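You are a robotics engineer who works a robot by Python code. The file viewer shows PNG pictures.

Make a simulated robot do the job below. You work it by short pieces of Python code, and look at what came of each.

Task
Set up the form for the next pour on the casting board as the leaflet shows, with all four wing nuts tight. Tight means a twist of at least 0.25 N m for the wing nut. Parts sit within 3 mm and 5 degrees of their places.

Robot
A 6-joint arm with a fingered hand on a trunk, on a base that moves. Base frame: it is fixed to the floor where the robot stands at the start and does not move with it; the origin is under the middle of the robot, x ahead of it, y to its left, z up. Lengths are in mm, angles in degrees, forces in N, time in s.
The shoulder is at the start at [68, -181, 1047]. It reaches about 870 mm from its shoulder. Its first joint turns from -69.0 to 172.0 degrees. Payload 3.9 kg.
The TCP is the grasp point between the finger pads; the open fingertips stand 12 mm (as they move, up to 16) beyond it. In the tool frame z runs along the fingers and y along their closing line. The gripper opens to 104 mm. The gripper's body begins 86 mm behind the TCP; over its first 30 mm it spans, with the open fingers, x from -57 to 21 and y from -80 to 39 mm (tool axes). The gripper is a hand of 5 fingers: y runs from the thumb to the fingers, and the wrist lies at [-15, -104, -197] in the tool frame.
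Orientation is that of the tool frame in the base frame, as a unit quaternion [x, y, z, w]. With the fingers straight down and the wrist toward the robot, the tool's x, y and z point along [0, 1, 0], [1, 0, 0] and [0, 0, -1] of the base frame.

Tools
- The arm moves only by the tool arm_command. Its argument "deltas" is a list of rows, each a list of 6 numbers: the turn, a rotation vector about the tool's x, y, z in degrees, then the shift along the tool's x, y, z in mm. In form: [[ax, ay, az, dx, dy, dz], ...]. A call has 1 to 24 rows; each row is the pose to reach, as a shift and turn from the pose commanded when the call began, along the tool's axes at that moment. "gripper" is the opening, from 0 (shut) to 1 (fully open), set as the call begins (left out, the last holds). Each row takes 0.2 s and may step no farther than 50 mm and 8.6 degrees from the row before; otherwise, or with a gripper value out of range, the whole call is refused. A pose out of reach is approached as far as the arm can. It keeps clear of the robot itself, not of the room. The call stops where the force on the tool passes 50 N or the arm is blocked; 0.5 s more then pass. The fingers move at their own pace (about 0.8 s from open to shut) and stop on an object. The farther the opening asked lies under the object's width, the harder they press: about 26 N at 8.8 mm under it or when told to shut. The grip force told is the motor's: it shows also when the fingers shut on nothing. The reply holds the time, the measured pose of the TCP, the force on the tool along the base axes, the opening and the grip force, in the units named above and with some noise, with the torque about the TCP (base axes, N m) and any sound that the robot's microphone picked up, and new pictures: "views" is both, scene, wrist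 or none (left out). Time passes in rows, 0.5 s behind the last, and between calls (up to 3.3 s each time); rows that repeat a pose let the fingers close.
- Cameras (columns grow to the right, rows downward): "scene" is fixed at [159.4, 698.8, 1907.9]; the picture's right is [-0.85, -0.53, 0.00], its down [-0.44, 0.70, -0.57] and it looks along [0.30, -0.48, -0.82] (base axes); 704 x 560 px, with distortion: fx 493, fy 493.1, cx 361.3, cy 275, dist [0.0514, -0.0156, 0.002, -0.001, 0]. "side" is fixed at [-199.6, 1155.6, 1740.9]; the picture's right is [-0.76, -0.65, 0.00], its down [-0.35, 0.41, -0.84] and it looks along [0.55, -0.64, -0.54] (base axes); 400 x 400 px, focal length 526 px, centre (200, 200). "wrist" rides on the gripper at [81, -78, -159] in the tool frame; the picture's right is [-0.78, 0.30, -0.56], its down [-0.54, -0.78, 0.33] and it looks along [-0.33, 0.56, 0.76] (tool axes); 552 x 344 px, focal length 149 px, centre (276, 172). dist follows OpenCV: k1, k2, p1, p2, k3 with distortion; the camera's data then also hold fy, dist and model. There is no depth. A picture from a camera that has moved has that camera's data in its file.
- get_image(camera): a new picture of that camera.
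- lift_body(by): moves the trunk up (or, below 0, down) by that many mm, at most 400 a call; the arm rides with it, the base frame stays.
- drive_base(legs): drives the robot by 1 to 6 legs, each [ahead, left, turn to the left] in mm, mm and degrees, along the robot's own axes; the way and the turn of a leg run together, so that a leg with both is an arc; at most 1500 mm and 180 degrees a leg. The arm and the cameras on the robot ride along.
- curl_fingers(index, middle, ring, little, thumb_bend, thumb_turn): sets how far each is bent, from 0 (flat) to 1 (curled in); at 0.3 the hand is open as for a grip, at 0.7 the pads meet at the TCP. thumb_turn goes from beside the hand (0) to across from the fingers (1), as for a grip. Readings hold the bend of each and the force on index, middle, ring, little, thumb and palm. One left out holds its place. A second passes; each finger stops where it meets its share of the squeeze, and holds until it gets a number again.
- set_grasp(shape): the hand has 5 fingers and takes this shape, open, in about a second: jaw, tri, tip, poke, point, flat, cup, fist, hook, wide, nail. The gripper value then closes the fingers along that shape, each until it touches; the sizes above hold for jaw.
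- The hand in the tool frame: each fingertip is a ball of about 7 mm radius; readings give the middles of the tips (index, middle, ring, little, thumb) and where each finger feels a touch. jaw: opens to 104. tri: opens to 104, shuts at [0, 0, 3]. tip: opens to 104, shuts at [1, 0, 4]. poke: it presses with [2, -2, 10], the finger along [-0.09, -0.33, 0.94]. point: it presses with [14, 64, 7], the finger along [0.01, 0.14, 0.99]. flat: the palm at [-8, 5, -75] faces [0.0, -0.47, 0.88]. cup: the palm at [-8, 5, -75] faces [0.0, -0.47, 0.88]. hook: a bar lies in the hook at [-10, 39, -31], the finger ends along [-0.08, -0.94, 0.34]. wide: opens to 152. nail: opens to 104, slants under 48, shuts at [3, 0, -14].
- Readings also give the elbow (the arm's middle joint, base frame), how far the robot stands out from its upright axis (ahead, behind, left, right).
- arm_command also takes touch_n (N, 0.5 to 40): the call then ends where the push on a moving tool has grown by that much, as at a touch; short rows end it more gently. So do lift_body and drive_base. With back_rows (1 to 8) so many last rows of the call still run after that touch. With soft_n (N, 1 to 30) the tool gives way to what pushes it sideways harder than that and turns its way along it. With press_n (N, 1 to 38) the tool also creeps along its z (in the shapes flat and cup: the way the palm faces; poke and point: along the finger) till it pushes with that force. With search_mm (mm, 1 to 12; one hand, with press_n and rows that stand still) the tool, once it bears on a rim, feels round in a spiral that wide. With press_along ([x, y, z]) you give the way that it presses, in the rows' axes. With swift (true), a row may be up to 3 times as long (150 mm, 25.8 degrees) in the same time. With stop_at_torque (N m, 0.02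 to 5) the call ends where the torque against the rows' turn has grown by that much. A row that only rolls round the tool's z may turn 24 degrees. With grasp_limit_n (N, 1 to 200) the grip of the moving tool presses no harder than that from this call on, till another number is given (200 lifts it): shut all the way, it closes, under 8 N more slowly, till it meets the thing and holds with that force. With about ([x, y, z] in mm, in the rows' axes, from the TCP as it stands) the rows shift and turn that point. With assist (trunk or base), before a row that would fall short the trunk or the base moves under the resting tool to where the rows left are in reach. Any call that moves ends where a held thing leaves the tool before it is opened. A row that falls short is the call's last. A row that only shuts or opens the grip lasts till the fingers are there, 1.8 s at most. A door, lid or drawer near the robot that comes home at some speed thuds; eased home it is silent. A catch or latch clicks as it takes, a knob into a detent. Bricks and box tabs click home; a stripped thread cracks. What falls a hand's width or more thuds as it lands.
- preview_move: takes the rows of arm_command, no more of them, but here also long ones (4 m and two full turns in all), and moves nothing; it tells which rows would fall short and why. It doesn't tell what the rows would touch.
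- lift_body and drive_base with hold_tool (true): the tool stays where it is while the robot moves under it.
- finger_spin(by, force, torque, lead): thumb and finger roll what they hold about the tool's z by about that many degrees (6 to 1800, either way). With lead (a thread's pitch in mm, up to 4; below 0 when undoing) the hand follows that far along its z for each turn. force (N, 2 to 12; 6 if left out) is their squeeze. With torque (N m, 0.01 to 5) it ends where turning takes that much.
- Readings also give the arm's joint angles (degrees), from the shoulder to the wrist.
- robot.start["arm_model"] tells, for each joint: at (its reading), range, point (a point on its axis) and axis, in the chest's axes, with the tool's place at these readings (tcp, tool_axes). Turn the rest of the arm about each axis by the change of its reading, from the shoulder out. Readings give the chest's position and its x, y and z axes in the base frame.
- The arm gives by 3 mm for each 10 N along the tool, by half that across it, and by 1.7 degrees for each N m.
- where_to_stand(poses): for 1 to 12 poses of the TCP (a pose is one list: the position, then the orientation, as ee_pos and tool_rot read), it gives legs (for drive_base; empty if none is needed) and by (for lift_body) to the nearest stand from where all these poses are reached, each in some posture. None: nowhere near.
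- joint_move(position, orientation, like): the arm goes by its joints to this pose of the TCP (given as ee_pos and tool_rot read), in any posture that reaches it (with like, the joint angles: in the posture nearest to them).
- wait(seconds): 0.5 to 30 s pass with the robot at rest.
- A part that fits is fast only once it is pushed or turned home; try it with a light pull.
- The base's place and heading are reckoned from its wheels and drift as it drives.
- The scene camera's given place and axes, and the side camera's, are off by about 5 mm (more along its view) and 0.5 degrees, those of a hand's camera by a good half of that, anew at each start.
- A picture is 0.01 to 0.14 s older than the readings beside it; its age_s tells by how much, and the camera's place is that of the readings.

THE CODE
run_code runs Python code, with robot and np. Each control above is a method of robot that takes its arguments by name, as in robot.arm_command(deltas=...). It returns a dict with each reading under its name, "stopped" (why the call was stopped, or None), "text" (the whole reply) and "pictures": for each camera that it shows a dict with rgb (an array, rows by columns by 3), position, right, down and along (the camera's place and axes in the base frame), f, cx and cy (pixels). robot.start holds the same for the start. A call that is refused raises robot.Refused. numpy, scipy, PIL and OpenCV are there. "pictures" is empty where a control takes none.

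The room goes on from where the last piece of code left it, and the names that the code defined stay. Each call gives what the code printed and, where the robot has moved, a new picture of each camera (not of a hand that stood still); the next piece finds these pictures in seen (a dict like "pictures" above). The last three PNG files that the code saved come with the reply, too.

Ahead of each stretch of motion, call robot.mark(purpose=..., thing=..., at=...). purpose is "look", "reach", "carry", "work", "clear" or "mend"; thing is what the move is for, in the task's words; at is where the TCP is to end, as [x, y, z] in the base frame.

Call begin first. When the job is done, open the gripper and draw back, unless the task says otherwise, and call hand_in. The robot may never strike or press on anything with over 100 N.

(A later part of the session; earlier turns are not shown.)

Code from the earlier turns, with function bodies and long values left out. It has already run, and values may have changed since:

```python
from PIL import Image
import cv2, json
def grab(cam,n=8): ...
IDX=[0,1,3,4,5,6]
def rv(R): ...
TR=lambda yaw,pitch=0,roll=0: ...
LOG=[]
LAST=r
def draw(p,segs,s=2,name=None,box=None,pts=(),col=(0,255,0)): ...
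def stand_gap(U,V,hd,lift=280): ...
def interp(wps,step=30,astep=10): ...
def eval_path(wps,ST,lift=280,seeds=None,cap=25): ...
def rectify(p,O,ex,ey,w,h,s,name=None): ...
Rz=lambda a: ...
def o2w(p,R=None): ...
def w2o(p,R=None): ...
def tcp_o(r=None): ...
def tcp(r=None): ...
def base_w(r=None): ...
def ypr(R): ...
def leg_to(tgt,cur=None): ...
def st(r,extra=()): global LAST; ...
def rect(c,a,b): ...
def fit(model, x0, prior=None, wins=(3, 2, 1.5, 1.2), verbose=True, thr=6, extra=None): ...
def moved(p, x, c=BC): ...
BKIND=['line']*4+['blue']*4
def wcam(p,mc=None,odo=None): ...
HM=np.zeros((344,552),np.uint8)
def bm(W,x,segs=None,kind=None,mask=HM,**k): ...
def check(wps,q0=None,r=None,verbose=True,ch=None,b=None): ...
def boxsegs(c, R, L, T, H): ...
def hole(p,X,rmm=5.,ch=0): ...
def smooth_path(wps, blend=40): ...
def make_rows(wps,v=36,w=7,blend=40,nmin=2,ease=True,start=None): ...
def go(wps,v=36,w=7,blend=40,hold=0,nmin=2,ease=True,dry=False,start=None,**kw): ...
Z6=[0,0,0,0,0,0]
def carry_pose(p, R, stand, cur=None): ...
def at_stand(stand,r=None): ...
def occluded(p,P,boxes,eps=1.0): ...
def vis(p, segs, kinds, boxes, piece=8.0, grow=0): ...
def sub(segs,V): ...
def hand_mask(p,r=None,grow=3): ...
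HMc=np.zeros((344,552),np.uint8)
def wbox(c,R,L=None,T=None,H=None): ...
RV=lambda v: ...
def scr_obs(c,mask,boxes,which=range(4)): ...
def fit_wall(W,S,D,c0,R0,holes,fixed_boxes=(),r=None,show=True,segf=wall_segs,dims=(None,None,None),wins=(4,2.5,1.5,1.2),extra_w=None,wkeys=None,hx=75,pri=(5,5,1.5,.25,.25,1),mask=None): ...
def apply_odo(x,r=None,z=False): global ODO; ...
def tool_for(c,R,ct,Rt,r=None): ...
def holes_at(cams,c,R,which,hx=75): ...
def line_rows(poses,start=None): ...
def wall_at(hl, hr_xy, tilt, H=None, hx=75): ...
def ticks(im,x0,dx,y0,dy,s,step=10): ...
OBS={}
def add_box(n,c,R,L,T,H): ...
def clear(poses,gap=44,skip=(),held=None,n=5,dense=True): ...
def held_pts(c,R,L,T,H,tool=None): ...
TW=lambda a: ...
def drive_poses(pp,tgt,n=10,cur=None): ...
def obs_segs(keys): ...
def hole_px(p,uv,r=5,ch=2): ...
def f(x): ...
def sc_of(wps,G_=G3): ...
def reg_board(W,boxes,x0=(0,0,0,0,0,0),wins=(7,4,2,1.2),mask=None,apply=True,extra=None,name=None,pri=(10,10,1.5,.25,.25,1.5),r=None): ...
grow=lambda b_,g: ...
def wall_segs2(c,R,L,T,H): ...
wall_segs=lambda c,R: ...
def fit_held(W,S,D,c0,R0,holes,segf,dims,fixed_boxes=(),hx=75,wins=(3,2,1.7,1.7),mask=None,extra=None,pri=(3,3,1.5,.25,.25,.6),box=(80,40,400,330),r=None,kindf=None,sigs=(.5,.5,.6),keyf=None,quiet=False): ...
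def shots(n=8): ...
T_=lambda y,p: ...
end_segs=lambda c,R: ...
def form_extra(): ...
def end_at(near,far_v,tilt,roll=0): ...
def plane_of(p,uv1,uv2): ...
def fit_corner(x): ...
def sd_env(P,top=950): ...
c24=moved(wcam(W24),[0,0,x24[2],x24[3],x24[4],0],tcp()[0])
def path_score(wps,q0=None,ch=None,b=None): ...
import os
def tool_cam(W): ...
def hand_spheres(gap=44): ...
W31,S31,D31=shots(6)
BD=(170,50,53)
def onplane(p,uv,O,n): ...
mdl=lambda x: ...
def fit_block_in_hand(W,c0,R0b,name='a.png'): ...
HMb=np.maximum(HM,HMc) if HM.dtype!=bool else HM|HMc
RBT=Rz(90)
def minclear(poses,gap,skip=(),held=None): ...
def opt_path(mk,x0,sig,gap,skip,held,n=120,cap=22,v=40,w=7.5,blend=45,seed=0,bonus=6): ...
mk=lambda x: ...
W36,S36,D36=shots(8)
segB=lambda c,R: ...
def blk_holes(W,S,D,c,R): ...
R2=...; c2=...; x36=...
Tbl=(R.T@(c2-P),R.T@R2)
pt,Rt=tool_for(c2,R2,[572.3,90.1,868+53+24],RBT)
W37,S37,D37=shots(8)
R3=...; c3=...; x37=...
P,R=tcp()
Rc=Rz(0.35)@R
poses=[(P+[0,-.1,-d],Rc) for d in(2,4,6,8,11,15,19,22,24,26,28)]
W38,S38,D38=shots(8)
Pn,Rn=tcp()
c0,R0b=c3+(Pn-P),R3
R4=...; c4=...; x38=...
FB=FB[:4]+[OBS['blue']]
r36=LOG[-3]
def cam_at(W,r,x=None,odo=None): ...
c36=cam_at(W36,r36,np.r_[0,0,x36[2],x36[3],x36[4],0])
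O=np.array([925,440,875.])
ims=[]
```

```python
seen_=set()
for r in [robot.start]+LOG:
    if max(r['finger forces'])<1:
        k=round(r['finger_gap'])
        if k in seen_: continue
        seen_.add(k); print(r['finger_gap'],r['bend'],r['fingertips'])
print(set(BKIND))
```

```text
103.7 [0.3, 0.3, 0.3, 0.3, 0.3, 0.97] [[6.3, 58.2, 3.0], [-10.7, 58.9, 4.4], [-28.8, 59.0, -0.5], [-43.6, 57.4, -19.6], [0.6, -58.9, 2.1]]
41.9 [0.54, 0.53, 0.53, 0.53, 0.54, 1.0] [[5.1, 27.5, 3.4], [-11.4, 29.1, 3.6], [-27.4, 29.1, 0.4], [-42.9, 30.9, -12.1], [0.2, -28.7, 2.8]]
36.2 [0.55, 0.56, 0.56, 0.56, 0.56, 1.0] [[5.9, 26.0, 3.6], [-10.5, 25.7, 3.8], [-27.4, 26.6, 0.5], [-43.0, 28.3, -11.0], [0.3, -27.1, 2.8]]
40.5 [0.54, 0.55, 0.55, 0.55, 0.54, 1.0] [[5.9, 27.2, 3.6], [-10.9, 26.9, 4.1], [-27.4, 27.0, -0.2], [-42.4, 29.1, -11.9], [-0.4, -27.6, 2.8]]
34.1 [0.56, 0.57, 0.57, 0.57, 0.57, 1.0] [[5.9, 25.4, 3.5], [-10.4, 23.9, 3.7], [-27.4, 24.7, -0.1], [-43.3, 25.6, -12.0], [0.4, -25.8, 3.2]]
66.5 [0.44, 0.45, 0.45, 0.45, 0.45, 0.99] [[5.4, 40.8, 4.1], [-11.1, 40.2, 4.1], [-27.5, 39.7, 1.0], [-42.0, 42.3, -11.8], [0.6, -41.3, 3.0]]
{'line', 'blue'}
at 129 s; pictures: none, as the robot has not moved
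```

```python
MP=dict(a=70,b=34,c1=117,c2=94,c3=47,dz=3.5)
def mesh_segs(c,R,m=None):
    # c: centre at the level of the long wires; local x along the length, y across
    m=m or MP; P=lambda x,y,z=0:np.array(c)+R@[x,y,z]; s={}
    for k,y in(('a+',m['a']),('a-',-m['a'])):
        for j,(x0,x1) in enumerate(((-115,-86),(-55,55),(86,115))): s[k+str(j)]=(P(x0,y),P(x1,y))
    s['b+']=(P(-115,m['b']),P(115,m['b'])); s['b-']=(P(-115,-m['b']),P(115,-m['b']))
    for k in('c1','c2'):
        for sg_ in(1,-1): s[k+'+-'[sg_<0]]=(P(sg_*m[k],-66,m['dz']),P(sg_*m[k],66,m['dz']))
    for i,x in enumerate((-m['c3'],0,m['c3'])):
        for sg_ in(1,-1): s['s%d'%i+'+-'[sg_<0]]=(P(x,sg_*38,m['dz']),P(x,sg_*66,m['dz']))
    return s
mc0=np.array([824.2,299.3,873.]); cams=[S31,D31,c36,c24]
VV=[vis(cm,list(mesh_segs(mc0,RBT).values()),None,[OBS['leaflet'],OBS['stand']]+FB[:4]) for cm in cams]
def mdl(x):
    m=dict(zip(MP,np.array([70,34,117,94,47,3.5])+x[4:10])); s=list(mesh_segs(mc0+x[:3],Rz(x[3])@RBT,m).values()); out=[]
    for i,(cm,V) in enumerate(zip(cams,VV)):
        if i>=2: cm=moved(cm,np.r_[x[10+3*(i-2):13+3*(i-2)],0,0,0])
        out.append(dict(cam=cm,segs=sub(s,V),kind='line',thr=3,sig=.4))
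    return out
xm=fit(mdl,np.zeros(16),wins=(2,1.5,1.2),extra=lambda x:x/np.r_[[10]*10,[1.5]*6],verbose=False); print(xm.round(2)); print(mc0+xm[:3],np.array([70,34,117,94,47,3.5])+xm[4:10])
M=mdl(xm); draw(M[3]['cam'],M[3]['segs'],6,'a.png',(0,0,230,150)); draw(M[0]['cam'],M[0]['segs'],9,'b.png',(140,265,275,385))
```

```text
[ 1.09  0.28  0.29 -0.34 -0.18  0.06 -0.33 -0.04  0.06 -1.33  0.82  0.74  0.7   2.69  2.   -0.78]
[825.29 299.58 873.29] [ 69.82  34.06 116.67  93.96  47.06   2.17]
at 129 s; pictures: a.png, b.png
```

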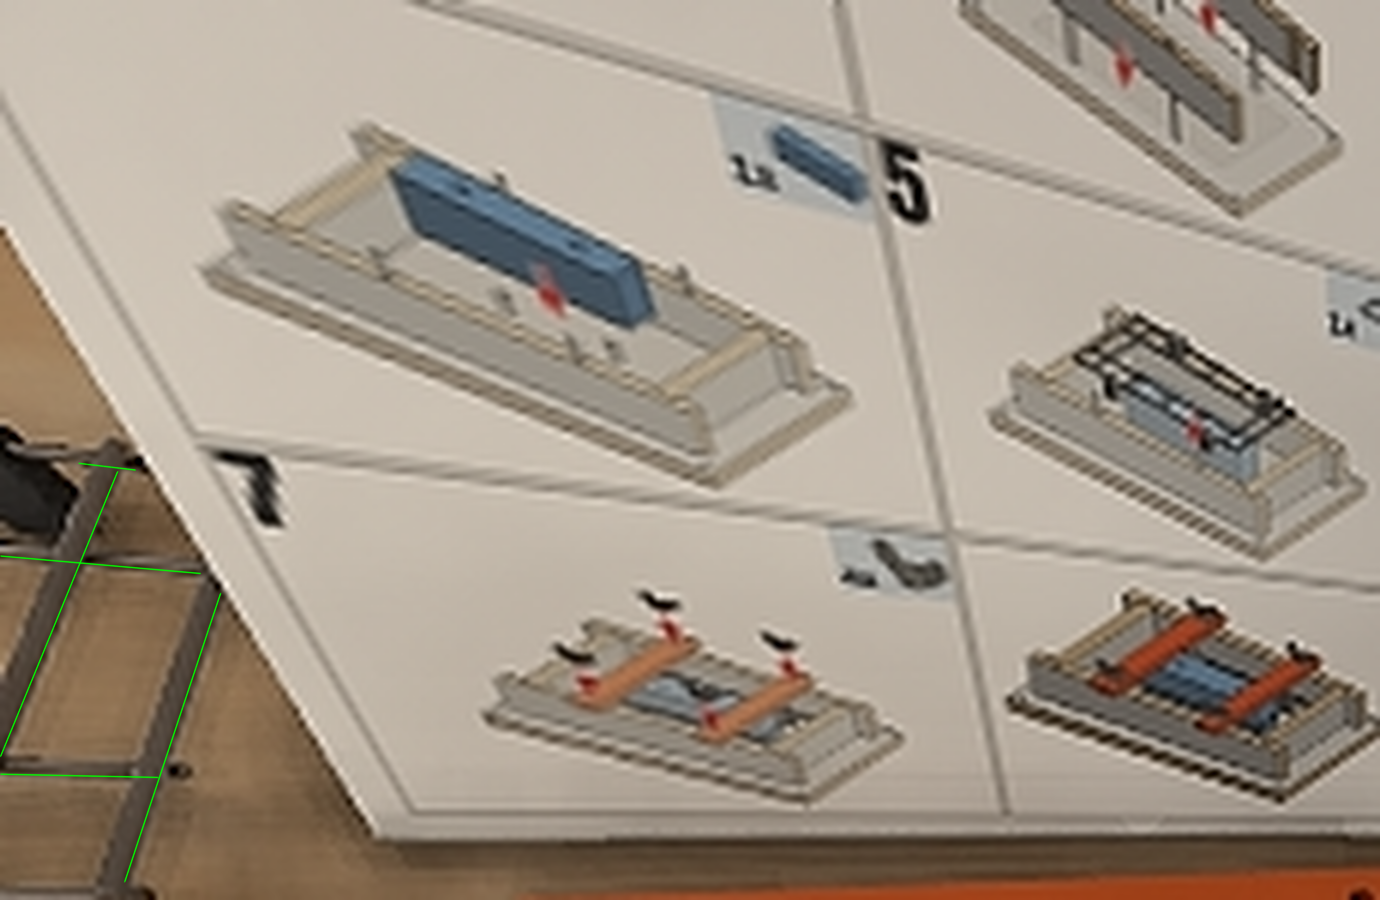

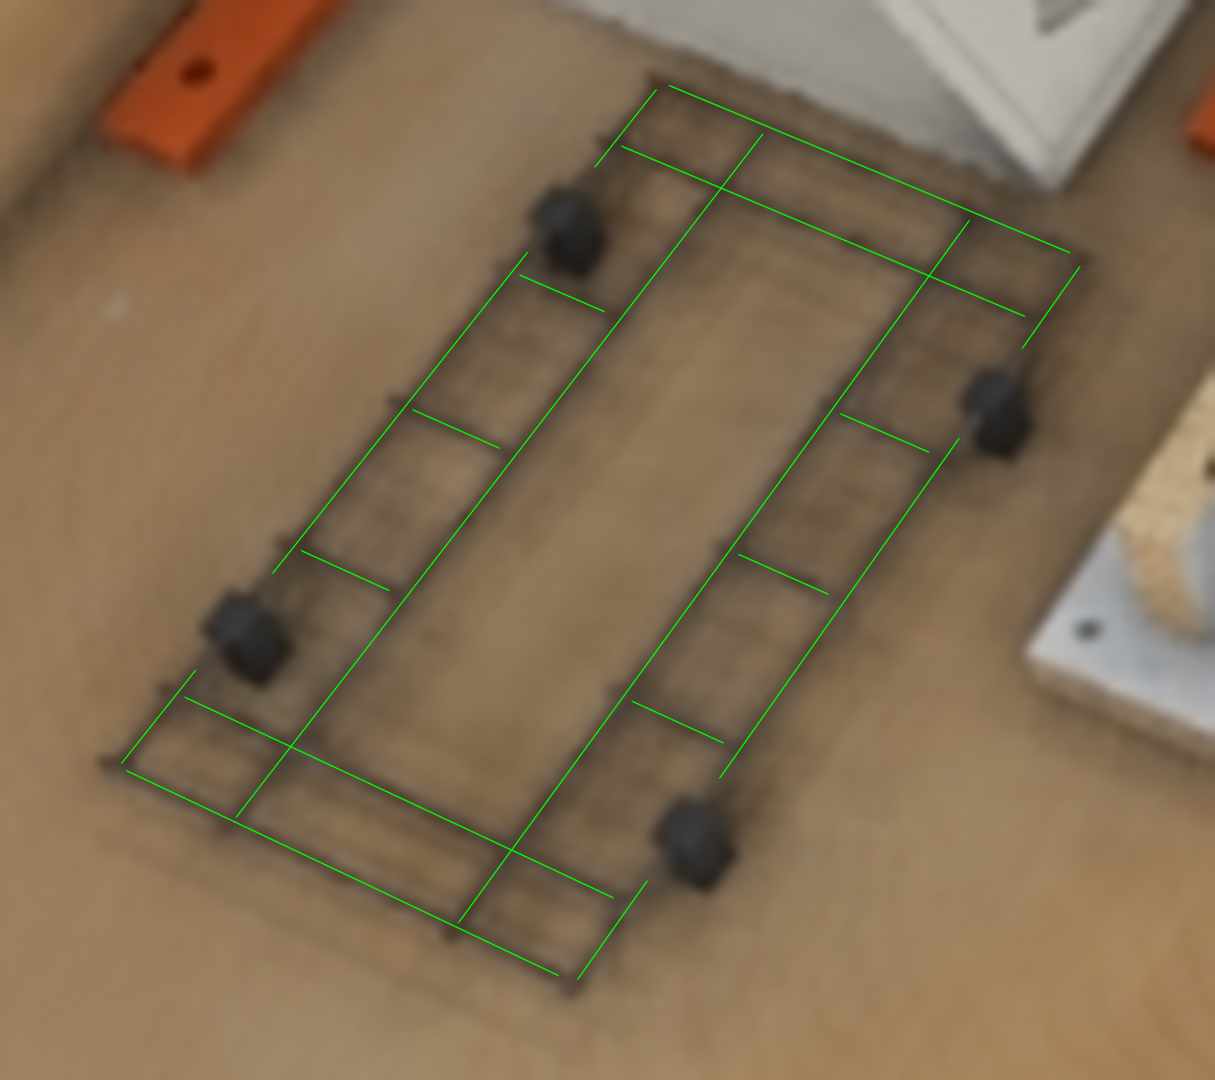

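```python
MP.update(c1=116.7,dz=3.3); mcen=np.array([825.3,299.6,872.8]); Rme=Rz(-.34)@RBT
def mesh_pts(c,R):
    s=[((-120,y,0),(120,y,0)) for y in(70,34,-34,-70)]+[((x,-74,3.3),(x,74,3.3)) for x in(116.7,94,-94,-116.7)]+[((x,k*30,3.3),(x,k*74,3.3)) for x in(47,0,-47) for k in(1,-1)]
    P=np.concatenate([np.linspace(a,b,int(np.linalg.norm(np.subtract(a,b))/1.)) for a,b in s]); return np.array(c)+P@R.T
def tipgaps(p,R,gap):
    g=gap/2+7.5; MPt=mesh_pts(mcen,Rme); out=[]
    for nm,t,d in(('idx',[5.6,g,3.8],[0,3,-20]),('mid',[-11,g,4],[0,3,-20]),('ring',[-27.6,g,.5],[0,3,-20]),('lit',[-43,g,-14],[0,3,-20]),('thumb',[0,-g,2.7],[0,0,-20])):
        P=p+(np.array(t)+np.linspace(0,1,12)[:,None]*d)@R.T; dd=np.linalg.norm(P[:,None]-MPt[None],axis=2).min()-9.3
        out.append((nm,(Rme.T@(P[0]-mcen)).round(1).tolist(),round(dd,1)))
    print(out)
for pit in(-22,-25,-28):
  for sv in(-19,-21):
    Rg=Rz(3)@TR(-.34,pit,0); Rg=RV([0,-2,0])@Rg; pg=mcen+[0,sv,0.5]; print(pit,sv,ypr(Rg).round(1),end=' '); tipgaps(pg,Rg,88)
GM=np.array([[u,v,h] for u in range(-60,241,20) for v in range(100,601,20) for h in range(-30,61,5)],float); GM=GM[stand_gap(*GM.T)>25]
Rg=RV([0,-2,0])@Rz(3)@TR(-.34,-25,0); pg=mcen+[0,-20,.5]; pq=np.array([572.2,70,891.3])
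o=eval_path([(pg+[0,0,60],Rg),(pg,Rg),(pg+[0,0,110],Rg),(pq+[0,0,95],Rg),(pq,Rg)],GM); m=o[0].max(1); d=np.hypot(GM[:,0]-102,GM[:,1]-51)+5*np.abs(GM[:,2]-30)
for i in np.argsort(-(m-d/100))[:8]: j=o[0][i].argmax(); print('  ',GM[i],m[i].round(1),o[1][i,j,IDX].round(0),o[2][i,j,IDX].round(0),stand_gap(*GM[i][:,None]).round(0))
```

```text
-22 -19 [  1.9 -22.1  -2.2] [('idx', [-12.5, -51.5, -3.3], np.float64(-0.2)), ('mid', [-28.0, -52.1, 2.7], np.float64(8.8)), ('ring', [-42.0, -52.5, 12.2], np.float64(0.9)), ('lit', [-50.9, -52.3, 31.4], np.float64(19.1)), ('thumb', [-22.7, 51.1, -3.8], np.float64(8.0))]
-22 -21 [  1.9 -22.1  -2.2] [('idx', [-14.5, -51.5, -3.3], np.float64(1.7)), ('mid', [-30.0, -52.1, 2.7], np.float64(7.7)), ('ring', [-44.0, -52.5, 12.2], np.float64(0.1)), ('lit', [-52.9, -52.3, 31.4], np.float64(19.4)), ('thumb', [-24.7, 51.1, -3.8], np.float64(8.0))]
-25 -19 [  1.7 -25.1  -2.2] [('idx', [-12.8, -51.5, -3.5], np.float64(-0.6)), ('mid', [-27.9, -52.1, 3.3], np.float64(8.9)), ('ring', [-41.5, -52.4, 13.5], np.float64(2.3)), ('lit', [-49.3, -52.2, 33.2], np.float64(20.7)), ('thumb', [-22.8, 51.1, -3.7], np.float64(8.0))]
-25 -21 [  1.7 -25.1  -2.2] [('idx', [-14.8, -51.5, -3.5], np.float64(1.2)), ('mid', [-29.9, -52.1, 3.3], np.float64(7.8)), ('ring', [-43.5, -52.5, 13.5], np.float64(1.5)), ('lit', [-51.3, -52.2, 33.2], np.float64(20.9)), ('thumb', [-24.8, 51.1, -3.7], np.float64(8.0))]
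-28 -19 [  1.6 -28.1  -2.3] [('idx', [-13.1, -51.6, -3.7], np.float64(-1.0)), ('mid', [-27.9, -52.1, 3.9], np.float64(9.1)), ('ring', [-40.9, -52.4, 14.8], np.float64(3.8)), ('lit', [-47.7, -52.0, 34.9], np.float64(22.3)), ('thumb', [-23.0, 51.1, -3.7], np.float64(7.7))]
-28 -21 [  1.6 -28.1  -2.3] [('idx', [-15.1, -51.6, -3.7], np.float64(0.8)), ('mid', [-29.9, -52.1, 3.9], np.float64(7.8)), ('ring', [-42.9, -52.4, 14.8], np.float64(3.0)), ('lit', [-49.7, -52.0, 34.9], np.float64(22.4)), ('thumb', [-25.0, 51.1, -3.7], np.float64(8.0))]
   [100. 300.  30.] 12.6 [ 42.   4.  45. -36. -63.  27.] [-23.  26. 116. -19. -74.  36.] [100.]
   [100. 260.  35.] 11.4 [ 42.   6.  45. -37. -65.  30.] [-23.  23. 117. -23. -78.  38.] [121.]
   [100. 220.  40.] 11.2 [ 43.   7.  44. -37. -67.  34.] [-23.  19. 117. -26. -81.  40.] [120.]
   [100. 340.  25.] 11.7 [ 43.   3.  44. -36. -60.  24.] [-21.  29. 114. -15. -70.  33.] [79.]
   [100. 320.  30.] 11.0 [ 40.   6.  49. -34. -63.  25.] [-26.  32. 116. -16. -73.  41.] [89.]
   [120. 420.  15.] 12.7 [ 41.  -0.  48. -34. -57.  15.] [-19.  33. 111.  -8. -62.  26.] [27.]
   [120. 340.  25.] 11.2 [ 39.   2.  53. -36. -64.  22.] [-25.  28. 117. -17. -70.  35.] [61.]
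   [120. 140.  50.] 9.8 [ 41.  10.  47. -36. -74.  40.] [-22.  11. 119. -35. -88.  43.] [102.]
at 129 s; pictures: none, as the robot has not moved
```

```python
Rg=RV([0,-2,0])@Rz(3)@TR(-.34,-27,0); pg=mcen+[0,-23.5,.3]; tipgaps(pg,Rg,88); tipgaps(pg,Rg,68); pq=np.array([572.2,66.6,891.1])
GM=np.array([[u,v,h] for u in range(0,221,10) for v in range(140,521,20) for h in range(0,56,5)],float); GM=GM[stand_gap(*GM.T)>25]; print(len(GM))
o=eval_path([(pg+[0,0,60],Rg),(pg,Rg),(pg+[0,0,110],Rg),(pq+[0,0,95],Rg),(pq,Rg)],GM); m=o[0].max(1)
b1=np.array([745.7,3,862.]); 
s1=eval_path([(b1+[0,0,110],TR(4)),(b1,TR(4))],GM)[0].max(1)
s2={}
for nm,V_ in(('R',15.1),('L',165.1)):
    for pit in(0,15):
        s2[nm,pit]=eval_path([(b1+[0,0,110],TR(4)),(np.array([572.2,V_,975]),TR(-86,pit)),(np.array([572.2,V_,934]),TR(-86,pit))],GM)[0].max(1)
for i in np.argsort(-m)[:6]: print('mesh',GM[i],m[i].round(1),s1[i].round(1),{k:v[i].round(0) for k,v in s2.items()},stand_gap(*GM[i][:,None]).round(0))
for k,v in s2.items():
    mm=np.minimum.reduce([m,s1,v]); i=mm.argmax(); print(k,GM[i],m[i].round(1),s1[i].round(1),v[i].round(1)); mm=np.minimum(s1,v); i=mm.argmax(); print('    bar only',GM[i],mm[i].round(1))
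```

```text
[('idx', [-17.5, -51.6, -3.8], np.float64(3.0)), ('mid', [-32.4, -52.1, 3.5], np.float64(5.3)), ('ring', [-45.6, -52.4, 14.2], np.float64(1.7)), ('lit', [-52.7, -52.1, 34.1], np.float64(22.1)), ('thumb', [-27.4, 51.1, -3.9], np.float64(8.0))]
[('idx', [-18.1, -41.6, -4.2], np.float64(-1.3)), ('mid', [-32.9, -42.1, 3.2], np.float64(-0.6)), ('ring', [-46.1, -42.4, 13.9], np.float64(1.3)), ('lit', [-53.2, -42.1, 33.8], np.float64(21.8)), ('thumb', [-26.9, 41.1, -3.5], np.float64(-2.0))]
4042
mesh [100. 360.  25.] 14.3 25.0 {('R', 0): np.float64(-4.0), ('R', 15): np.float64(-99.0), ('L', 0): np.float64(-99.0), ('L', 15): np.float64(1.0)} [69.]
mesh [110. 380.  20.] 13.5 25.0 {('R', 0): np.float64(-99.0), ('R', 15): np.float64(11.0), ('L', 0): np.float64(-99.0), ('L', 15): np.float64(-6.0)} [52.]
mesh [110. 340.  25.] 13.4 25.0 {('R', 0): np.float64(-99.0), ('R', 15): np.float64(-99.0), ('L', 0): np.float64(-99.0), ('L', 15): np.float64(-99.0)} [70.]
mesh [100. 320.  30.] 12.1 25.0 {('R', 0): np.float64(-99.0), ('R', 15): np.float64(-99.0), ('L', 0): np.float64(-99.0), ('L', 15): np.float64(-99.0)} [89.]
mesh [120. 420.  15.] 11.9 25.0 {('R', 0): np.float64(1.0), ('R', 15): np.float64(15.0), ('L', 0): np.float64(-99.0), ('L', 15): np.float64(-2.0)} [27.]
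mesh [110. 300.  30.] 11.8 25.0 {('R', 0): np.float64(-99.0), ('R', 15): np.float64(-99.0), ('L', 0): np.float64(-99.0), ('L', 15): np.float64(-99.0)} [92.]
('R', 0) [110. 440.  15.] 11.0 25.0 4.0
    bar only [100. 460.  20.] 15.1
('R', 15) [120. 420.  15.] 11.9 25.0 14.9
    bar only [110. 460.  15.] 24.3
('L', 0) [  0. 140.   0.] -99.0 -99.0 -99.0
    bar only [ 20. 220.  15.] 5.2
('L', 15) [110. 440.  15.] 11.0 25.0 7.3
    bar only [ 90. 440.  15.] 8.3
at 129 s; pictures: none, as the robot has not moved
```

```python
GM=np.array([[u,v,h] for u in range(-40,221,10) for v in range(-100,561,20) for h in range(-10,71,5)],float); GM=GM[stand_gap(*GM.T)>25]; print(len(GM))
o=eval_path([(pg+[0,0,60],Rg),(pg,Rg),(pg+[0,0,110],Rg),(pq+[0,0,95],Rg),(pq,Rg)],GM); m=o[0].max(1)
s2={}
for nm,V_ in(('R',15.1),('L',165.1)):
    for yw in(-86,94):
        s2[nm,yw]=eval_path([(b1,TR(4,3)),(b1+[0,0,100],TR(4,3)),(np.array([572.2,V_,965]),TR(yw,3)),(np.array([572.2,V_,934]),TR(yw,3))],GM)[0].max(1)
        s2[nm,yw,'only']=eval_path([(np.array([572.2,V_,965]),TR(yw,3)),(np.array([572.2,V_,934]),TR(yw,3))],GM)[0].max(1)
for k,v in s2.items():
    mm=np.minimum(m,v); i=mm.argmax(); print(k,'with mesh',GM[i],m[i].round(1),v[i].round(1),end=''); i=v.argmax(); print('    bar only',GM[i],v[i].round(1),(v>12).sum(),GM[v>12].mean(0).round(0) if (v>12).any() else '')
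```

```text
12696
('R', -86) with mesh [110. 440.  15.] 11.0 7.7    bar only [100. 460.  20.] 18.5 4 [ 95. 440.  21.]
('R', -86, 'only') with mesh [110. 440.  15.] 11.0 7.7    bar only [-40. 360.   5.] 25.0 1181 [ 17. 437.   8.]
('R', 94) with mesh [110. 380.  20.] 13.5 25.0    bar only [ -40. -100.   60.] 25.0 1587 [ 58. 134.  31.]
('R', 94, 'only') with mesh [110. 380.  20.] 13.5 25.0    bar only [ -40. -100.   45.] 25.0 2575 [ 55. 118.  30.]
('L', -86) with mesh [110. 420.  15.] 7.9 0.4    bar only [-10.  40.  30.] 8.0 0 
('L', -86, 'only') with mesh [110. 420.  15.] 7.9 0.4    bar only [-40. 520.   5.] 25.0 429 [ -5. 489.   7.]
('L', 94) with mesh [100. 360.  25.] 14.3 25.0    bar only [ -40. -100.   60.] 25.0 1803 [ 53. 108.  38.]
('L', 94, 'only') with mesh [100. 360.  25.] 14.3 25.0    bar only [ -40. -100.   45.] 25.0 3395 [ 44. 153.  37.]
at 129 s; pictures: none, as the robot has not moved
```

```python
STM=(100,360,25); p0,R0=tcp()
pe=(np.array([655,40,1005.]),TR(8,0))
wps=[(p0+[0,0,55],R0),pe]; rows,poses=make_rows(wps,36,7,40,2,True,None); print(len(rows)); check([tcp()]+poses); clear([tcp()]+poses,gap=88)
dpz=drive_poses(pe,STM); clear(dpz,gap=88); print(dpz[-1][0],ypr(dpz[-1][1]))
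q1=check([tcp()]+poses,verbose=False)[-1]; w2=[dpz[-1],(pg+[0,0,45],Rg)]; check(w2,q0=q1,ch=at_stand(STM),b=np.array(STM,float)); clear(w2,gap=88)
print(robot.preview_move(deltas=rows)['text'][:100])
```

```text
8
  check: joint margin 18, self -5 mm, room 43 mm, |q6| 49 end q [ 15.   4. 113.  -9. -93.  19.]
  clear: [('blue', 9, [-41, 22, -76]), ('wF', 9, [-42, 64, -40]), ('rodFR', 14, [-42, 64, -40]), ('board', 20, [-28, 52, 0]), ('eR', 29, [-41, -9, -100])]
  least gap of the base 69
  clear: [('rodFL', 54, [5, 52, 4]), ('rodFR', 59, [-11, 52, 4]), ('eL', 73, [0, -52, 3]), ('blue', 73, [0, -52, 3]), ('wF', 74, [5, 52, 4])]
[ 650.    302.98 1005.  ] [3.2 0.  0. ]
  check: joint margin 22, self -5 mm, room 65 mm, |q6| 58 end q [ 41.   4.  44. -37. -58.  24.]
  clear: [('mesh', 21, [0, -52, 3]), ('wF', 29, [0, -52, 3]), ('eL', 49, [0, -52, 3]), ('table', 56, [0, -52, 3]), ('board', 63, [0, -52, 3])]
every row is in reach
fingertips at the last pose, as now bent (base frame): [[665.0, 134.0, 1000.0]
at 129 s; pictures: scene, wrist, side
```

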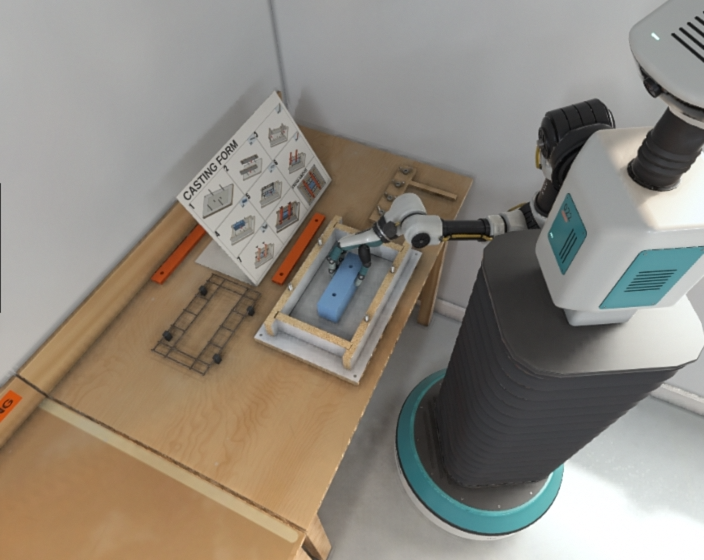

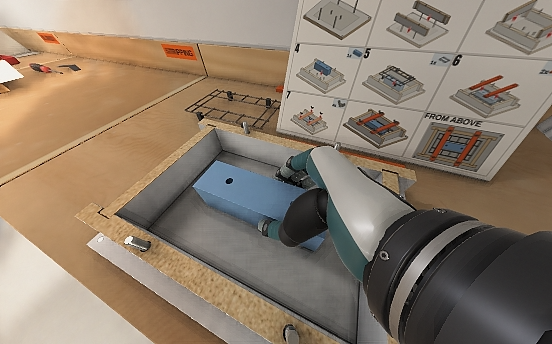

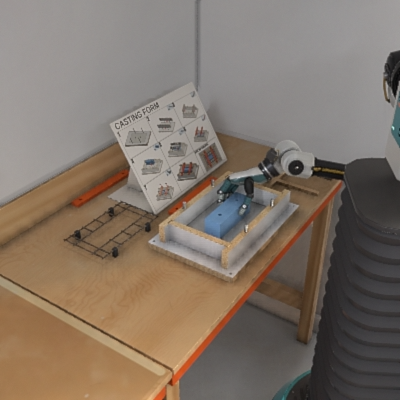

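```python
res=[]
for U_ in(640,680,720):
  for V_ in(-40,0,30):
    for pit in(0,12,24):
      pe=(np.array([U_,V_,990.]),TR(8,pit)); wps=[(p0+[0,0,55],R0),pe]; rows,poses=make_rows(wps,36,7,40,2,True,None); s_,qs=path_score([tcp()]+poses)
      if s_<0: continue
      e=carry_pose(*pe,base_w(),cur=STM); s3,_=path_score([e,(pg+[0,0,45],Rg)],q0=qs[-1],ch=at_stand(STM),b=np.array(STM,float))
      res.append((round(s_,1),round(s3,1),U_,V_,pit,len(rows),minclear(interp([tcp()]+poses,15,5)[3:],72,('blue',))))
for r_ in sorted(res,key=lambda r:-min(r[0],r[1]))[:8]: print(r_)
```

```text
(np.float64(19.5), np.float64(26.0), 720, 30, 24, 7, (np.float64(7.976894405098069), 'rodFR'))
(np.float64(19.4), np.float64(27.0), 720, 0, 24, 8, (np.float64(7.520354586232841), 'rodFR'))
(np.float64(19.3), np.float64(25.2), 720, 0, 12, 8, (np.float64(10.225977863735583), 'rodFR'))
(np.float64(19.3), np.float64(23.5), 720, 30, 12, 7, (np.float64(9.596592650450255), 'rodFR'))
(np.float64(19.2), np.float64(23.5), 680, 0, 24, 7, (np.float64(9.322568952506888), 'rodFR'))
(np.float64(19.2), np.float64(21.8), 680, 30, 24, 6, (np.float64(10.752966342880878), 'rodFR'))
(np.float64(19.2), np.float64(21.7), 720, 0, 0, 9, (np.float64(11.726756458318107), 'rodFR'))
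(np.float64(19.1), np.float64(20.2), 680, 0, 12, 7, (np.float64(11.608309616876241), 'rodFR'))
at 129 s; pictures: none, as the robot has not moved
```

```python
pe=(np.array([705,20,1000.]),TR(8,10)); wps=[(p0+[0,0,72],R0),pe]; rows,poses=make_rows(wps,36,7,40,2,True,None); check([tcp()]+poses); clear([tcp()]+poses,gap=72); dpz=drive_poses(pe,STM); clear(dpz,gap=72)
robot.mark(purpose='clear',thing='blue block',at=w2o(pe[0]).tolist())
st(robot.arm_command(deltas=[Z6]*2+rows,gripper=0.7))
if LAST['stopped'] is None:
    robot.mark(purpose='reach',thing='mesh',at=w2o(pg).tolist())
    st(robot.drive_base(legs=[leg_to(STM)]))
W39,S39,D39=shots(5); r39=LAST
draw(wcam(W39),obs_segs(['wN','wF','eL','blue','board'])+list(mesh_segs(mcen,Rme).values()),2.6,'a.png')
```

```text
check: joint margin 17, self 41 mm, room 43 mm, |q6| 49 end q [ 15.  20. 108.  13. -85.  30.]
  clear: [('blue', 7, [0, -43, -18]), ('wF', 13, [-42, 60, -40]), ('rodFR', 19, [-42, 60, -40]), ('board', 19, [-28, 44, 0]), ('eR', 29, [-41, -9, -100])]
  least gap of the base 69
  clear: [('rodFR', 44, [0, -44, 3]), ('rodFL', 45, [0, -44, 3]), ('wF', 67, [0, -44, 3]), ('eL', 68, [0, -44, 3]), ('leaflet', 87, [-26, 60, -27])]
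stop: None | t 132.7 | tcp [705.4  22.9 999. ] ypr [ 8.46  9.99 -0.07] | F [0.1, 0.0, 0.3] M [-0.02, -0.02, -0.04] | gap 72.3 grip 0.1 [0.0, 0.1, 0.1, 0.1, 0.0, 0.1] | q [15.3, 18.7, 0.0, 108.0, 11.9, -84.9, 29.1] | base [102.2  50.8  29.8]
    joints allow a turn about the tool's z of : [80.0, -120.0]
stop: None | t 135.0 | tcp [696.5 273.9 997.5] ypr [ 3.29 10.02 -0.03] | F [0.1, 0.0, -0.7] M [0.05, 0.04, 0.0] | gap 72.3 grip 0.1 [0.0, 0.0, 0.0, 0.0, 0.0, 0.0] | q [15.0, 19.3, 0.0, 108.1, 12.3, -84.7, 29.4] | base [ 95.5 358.7  24.9]
at 135 s; pictures: scene, wrist, side, a.png
```

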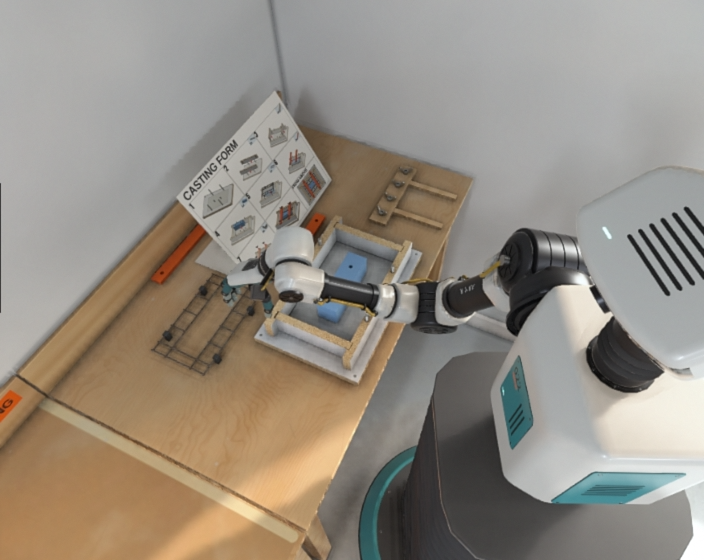

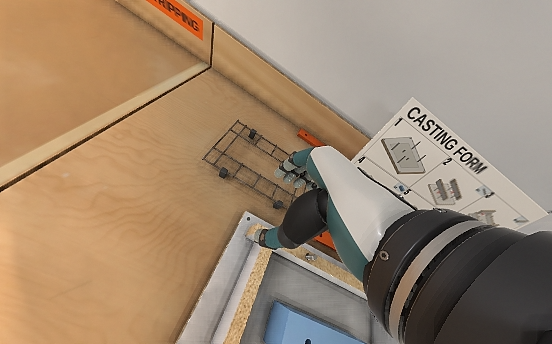

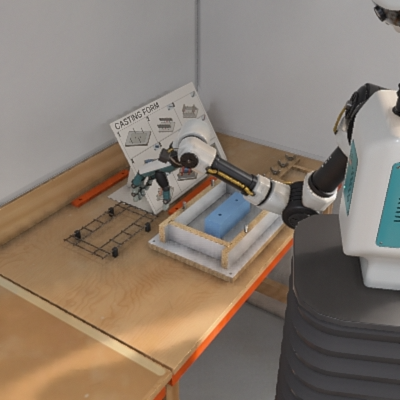

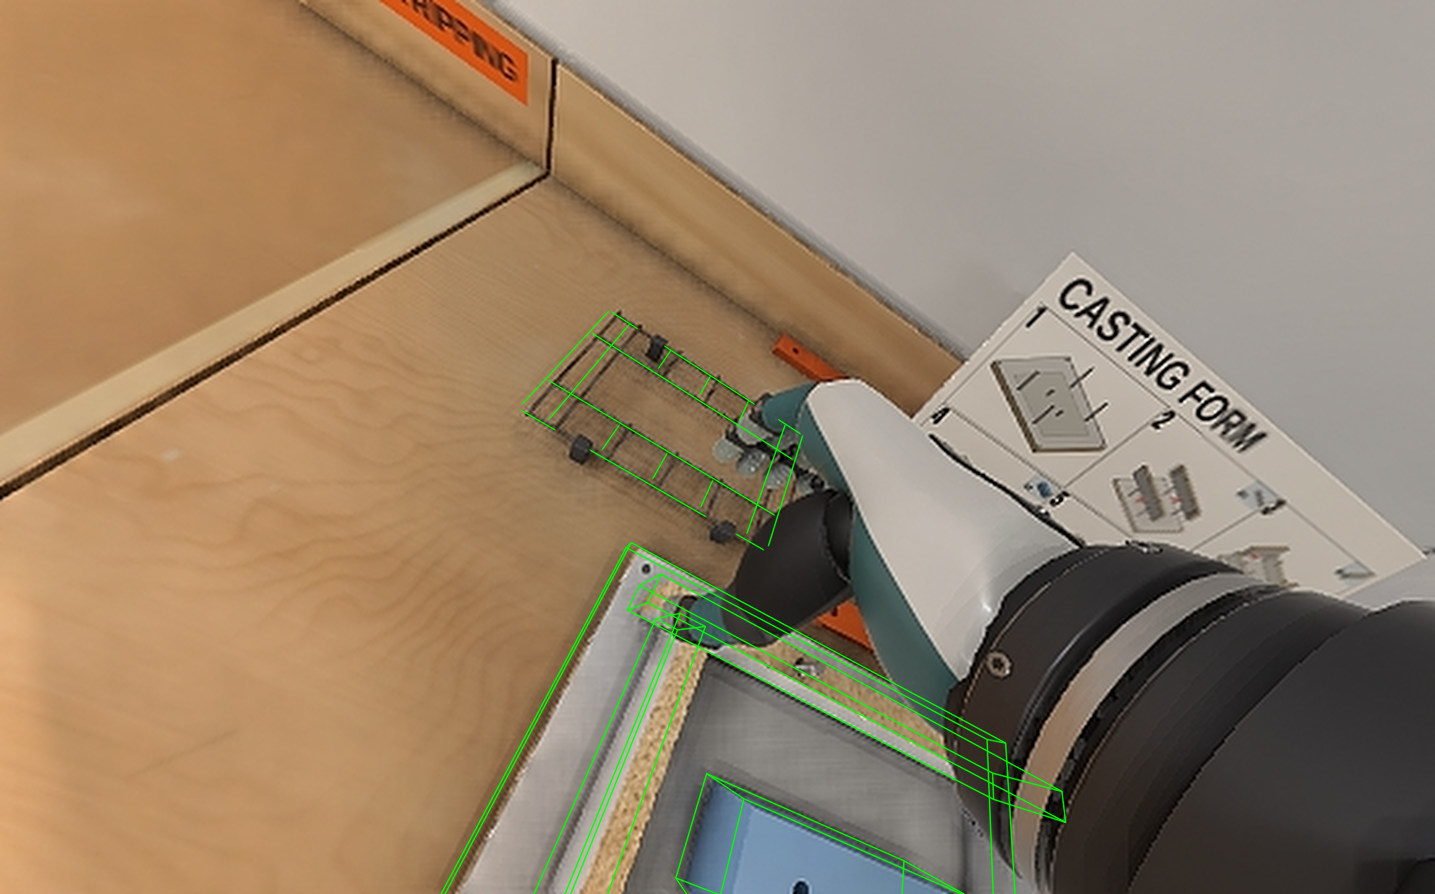

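```python
x39=reg_board(W39,FB,x0=(0,4,0,0,0,0),wins=(4,2,1.5,1.2),extra=form_extra(),mask=HMb)
wps=[(pg+[-25,0,60],RV(np.degrees(rv(Rg@tcp()[1].T))*.85)@tcp()[1]),(pg+[0,0,25],Rg)]
clear([tcp()]+wps,gap=88,skip=('mesh',))
go(wps,gripper=0.85,hold=1)
W40,S40,D40=shots(6); r40=LAST
draw(wcam(W40),list(mesh_segs(mcen,Rme).values()),3.2,'a.png',(0,20,440,344)); print(LAST['fingertips'])
```

```text
x [-1.34  6.68  0.4  -0.03 -1.06  0.22] sd [0.47 0.48 1.19 0.23 0.17 0.09]
   edges [(0, 31, -0.04), (4, 29, 0.06), (7, 68, 0.02), (14, 31, -0.08), (15, 41, 0.05), (16, 1, 0.52)]
  clear: [('wF', 34, [0, -52, 3]), ('table', 36, [0, -52, 3]), ('eL', 49, [0, -52, 3]), ('board', 62, [0, -52, 3]), ('leaflet', 76, [-43, 52, -13])]
  check: joint margin 23, self 42 mm, room 64 mm, |q6| 54 end q [ 42.   4.  38. -39. -54.  27.]
stop: None | t 137.8 | tcp [825.8 278.5 899.2] ypr [  1.86 -27.09  -2.35] | F [0.5, 0.4, -0.6] M [0.01, -0.02, 0.01] | gap 86.9 grip 0.0 [0.1, 0.0, 0.0, 0.1, 0.0, 0.1] | q [41.7, 4.2, 0.0, 39.7, -39.0, -55.0, 26.9] | base [ 93.8 363.2  25.1]
    joints allow a turn about the tool's z of : [30.0, -60.0]
[[6.5, 52.4, 4.3], [-10.8, 50.8, 4.2], [-28.1, 51.7, -0.5], [-42.7, 50.0, -14.8], [-0.1, -51.1, 3.2]]
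at 138 s; pictures: scene, wrist, side, a.png
```

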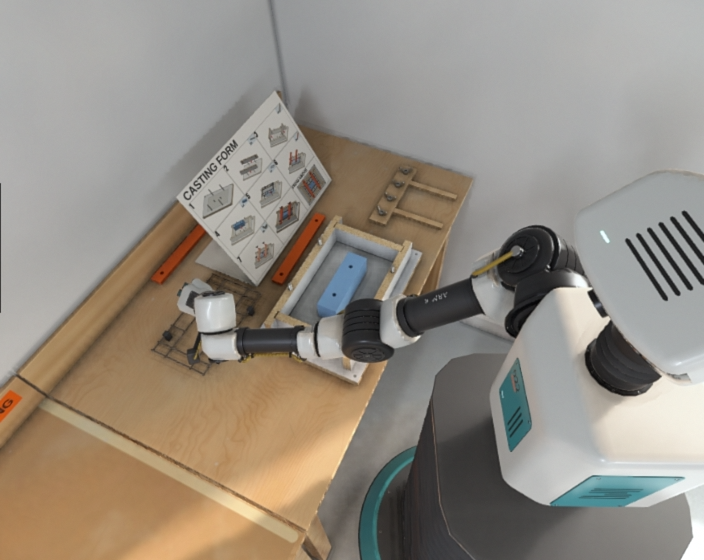

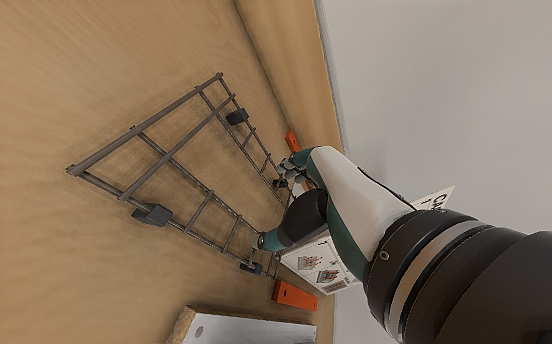

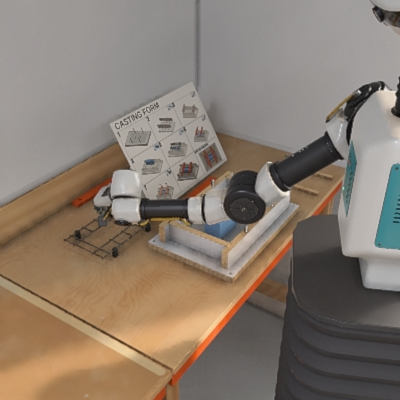

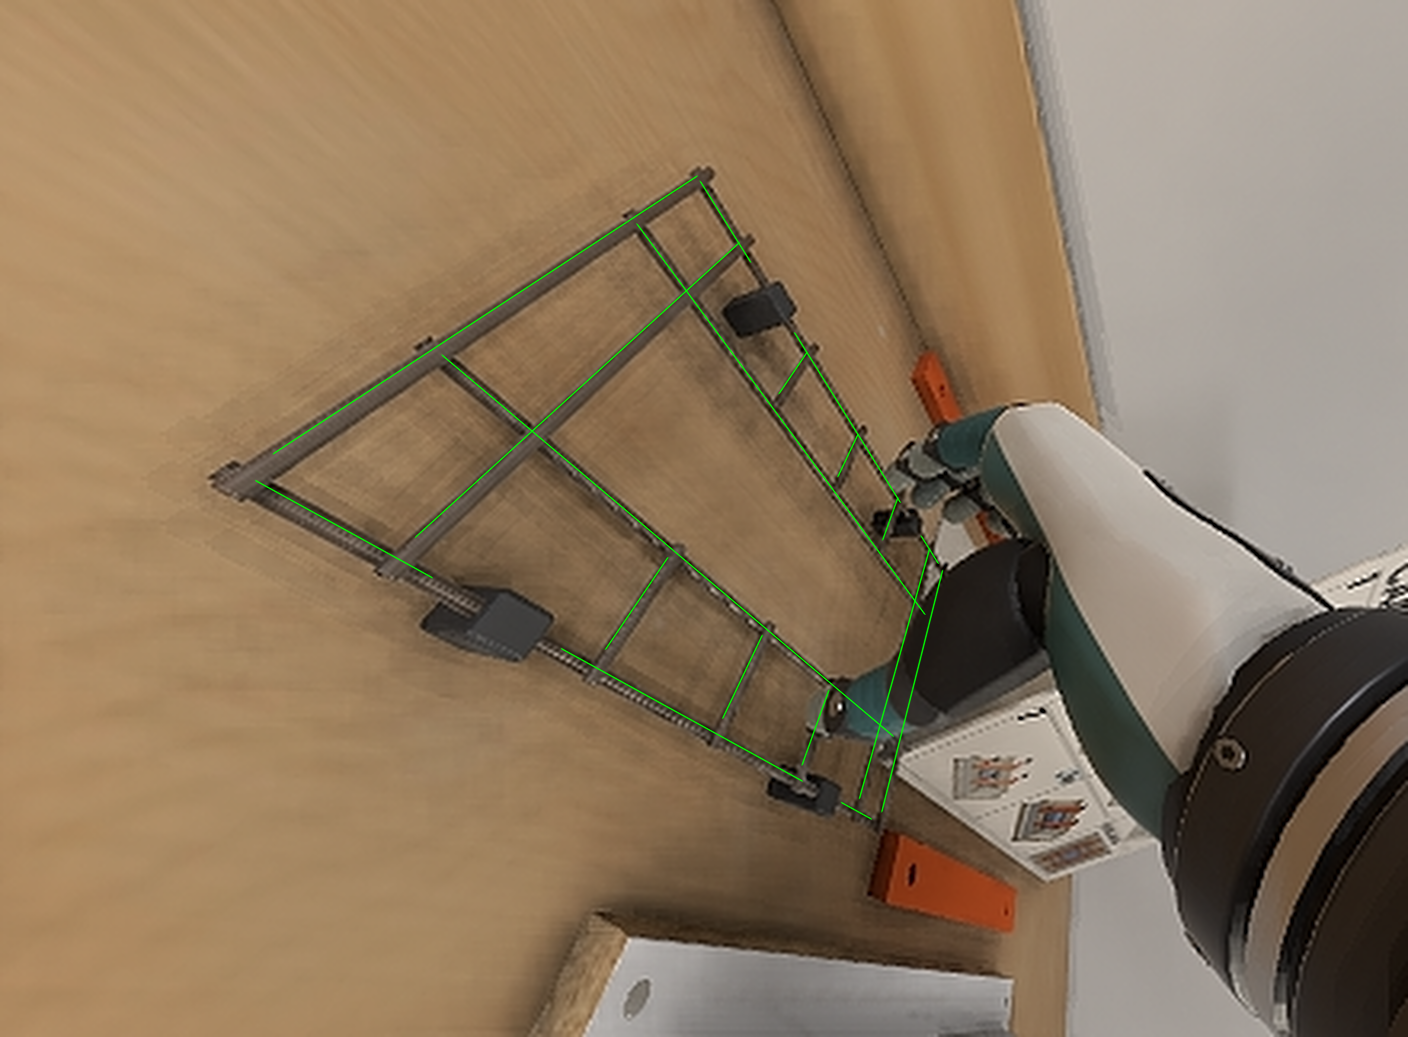

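```python
def wire_edges(cm,segs,rad):
    out=[]
    for A_,B_ in segs:
        n=np.cross(B_-A_,A_-cm['position']); n/=np.linalg.norm(n); out+=[(A_+rad*n,B_+rad*n),(A_-rad*n,B_-rad*n)]
    return out
cw=wcam(W40); P0=tcp()[0]; HMm=np.maximum(HM,HMc)
HM88=HMm.copy(); cv2.fillPoly(HM88,[np.array([[246,228],[290,210],[330,230],[300,258],[246,258]])],1)
def mdl(x):
    m=dict(MP); m['dz']+=x[7]; m['a']+=x[8]; m['b']+=x[9]; m['c1']+=x[10]; m['c2']+=x[11]; cm=moved(cw,x[:6],P0); s=list(mesh_segs(mcen,Rme,m).values())
    return [dict(cam=cm,segs=wire_edges(cm,s,2+x[6]),kind='chroma',mask=HM88,thr=3,sig=.4)]
x40=fit(mdl,np.r_[1.2,0,0,0,0,0,0,0,0,0,0,0],wins=(1.8,1.4,1.2,1.0),extra=lambda x:x/np.array([10,10,2,.3,.3,1.5,1,1,.3,.3,.3,.3]))
m_=mdl(x40)[0]; draw(m_['cam'],m_['segs'],5.5,'a.png',(55,60,310,275))
```

```text
x [ 1.3   1.33 -0.6  -0.17  0.05  0.1  -0.03 -0.2  -0.01  0.06  0.15 -0.07] sd [0.3  0.19 0.44 0.06 0.08 0.02 0.01 0.49 0.24 0.12 0.19 0.14]
   edges [(0, 4, -0.06), (1, 3, 0.37), (2, 42, -0.14), (3, 35, 0.08), (4, 27, 0.08), (5, 27, -0.04), (6, 2, -0.4), (8, 24, -0.13), (9, 20, 0.28), (10, 13, 0.03), (11, 13, 0.02), (12, 64, 0.06), (13, 68, -0.1), (14, 67, -0.06), (15, 56, 0.11), (16, 74, 0.01), (17, 74, -0.01), (18, 6, -0.24), (19, 6, 0.15), (20, 62, 0.04), (21, 65, -0.01), (22, 6, -0.06), (23, 8, 0.17), (26, 2, -0.17), (27, 2, 0.37), (28, 13, -0.04), (29, 13, -0.01), (30, 6, -0.12), (31, 6, 0.21), (32, 16, 0.11), (33, 17, -0.1), (34, 7, -0.05), (35, 7, 0.0)]
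at 138 s; pictures: a.png
```

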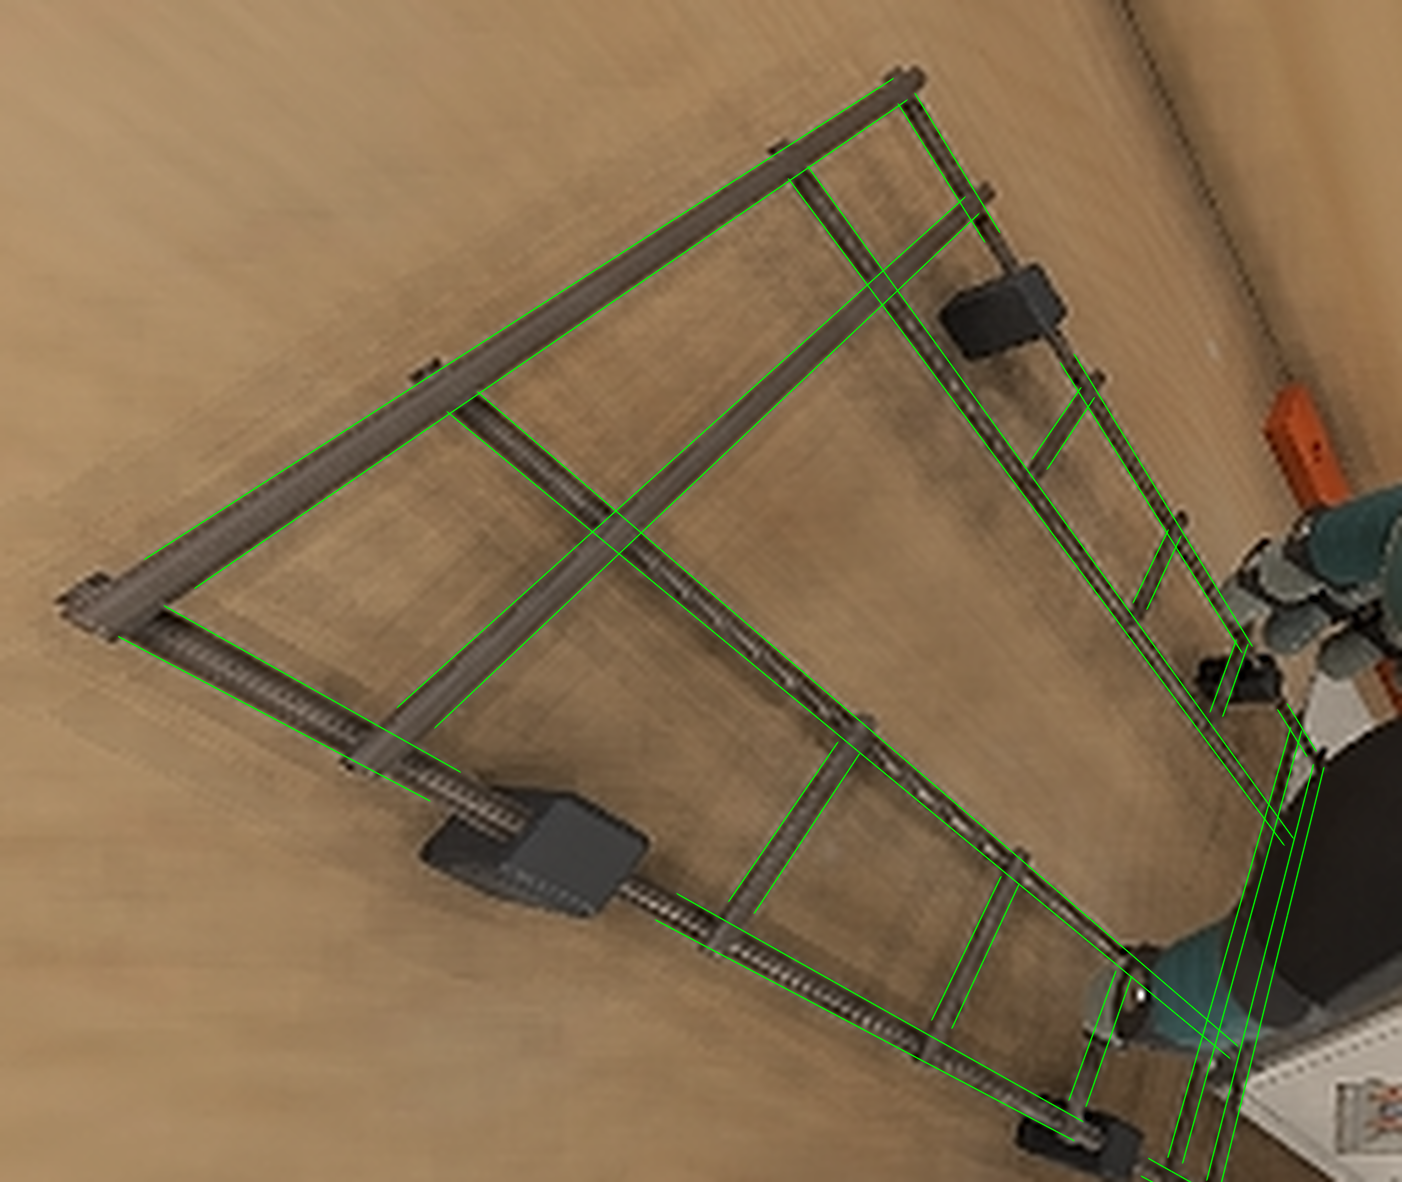

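```python
apply_odo(x40[:6]); tg=pg+[0,0,0.2]
st(robot.arm_command(deltas=line_rows([(tg+[0,0,d],Rg) for d in(18,11,6,3,1,0)]),touch_n=3),extra=('touch','fingertips'))
W41=grab('wrist',6); cw=wcam(W41); P0=tcp()[0]
x41=fit(mdl,np.zeros(12),wins=(2.5,1.6,1.2,1.0),extra=lambda x:x/np.array([10,10,2,.3,.3,1.5,.05,.1,.1,.1,.1,.1]),verbose=False); print(x41.round(2))
m_=mdl(x41)[0]; draw(m_['cam'],m_['segs'],8,'a.png',(190,130,350,275)); P,R=tcp(); tipgaps(P+x41[:3],RV(x41[3:6])@R,87)
```

```text
stop: None | t 139.7 | tcp [825.9 274.7 873.8] ypr [  1.3  -27.08  -2.35] | F [-0.9, -0.3, -0.5] M [0.0, -0.01, 0.03] | gap 86.9 grip 0.0 [0.1, 0.0, 0.1, 0.1, 0.0, 0.0] | q [42.3, 4.5, 0.0, 33.3, -41.6, -50.8, 31.8] | base [ 95.  363.2  25.2]
    fingertips : [[6.5, 52.4, 4.3], [-10.8, 50.8, 4.2], [-28.1, 51.7, -0.5], [-42.7, 50.0, -14.8], [-0.1, -51.1, 3.2]]
    joints allow a turn about the tool's z of : [20.0, -50.0]
[-1.01 -0.06 -0.   -0.15  0.1  -0.08 -0.05 -0.01  0.02  0.01  0.05 -0.14]
[('idx', [-19.4, -50.7, -3.2], np.float64(5.0)), ('mid', [-34.3, -51.1, 4.2], np.float64(3.5)), ('ring', [-47.4, -51.4, 14.9], np.float64(2.4)), ('lit', [-54.5, -51.0, 34.9], np.float64(23.2)), ('thumb', [-28.6, 51.0, -3.2], np.float64(7.9))]
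at 140 s; pictures: scene, wrist, side, a.png
```

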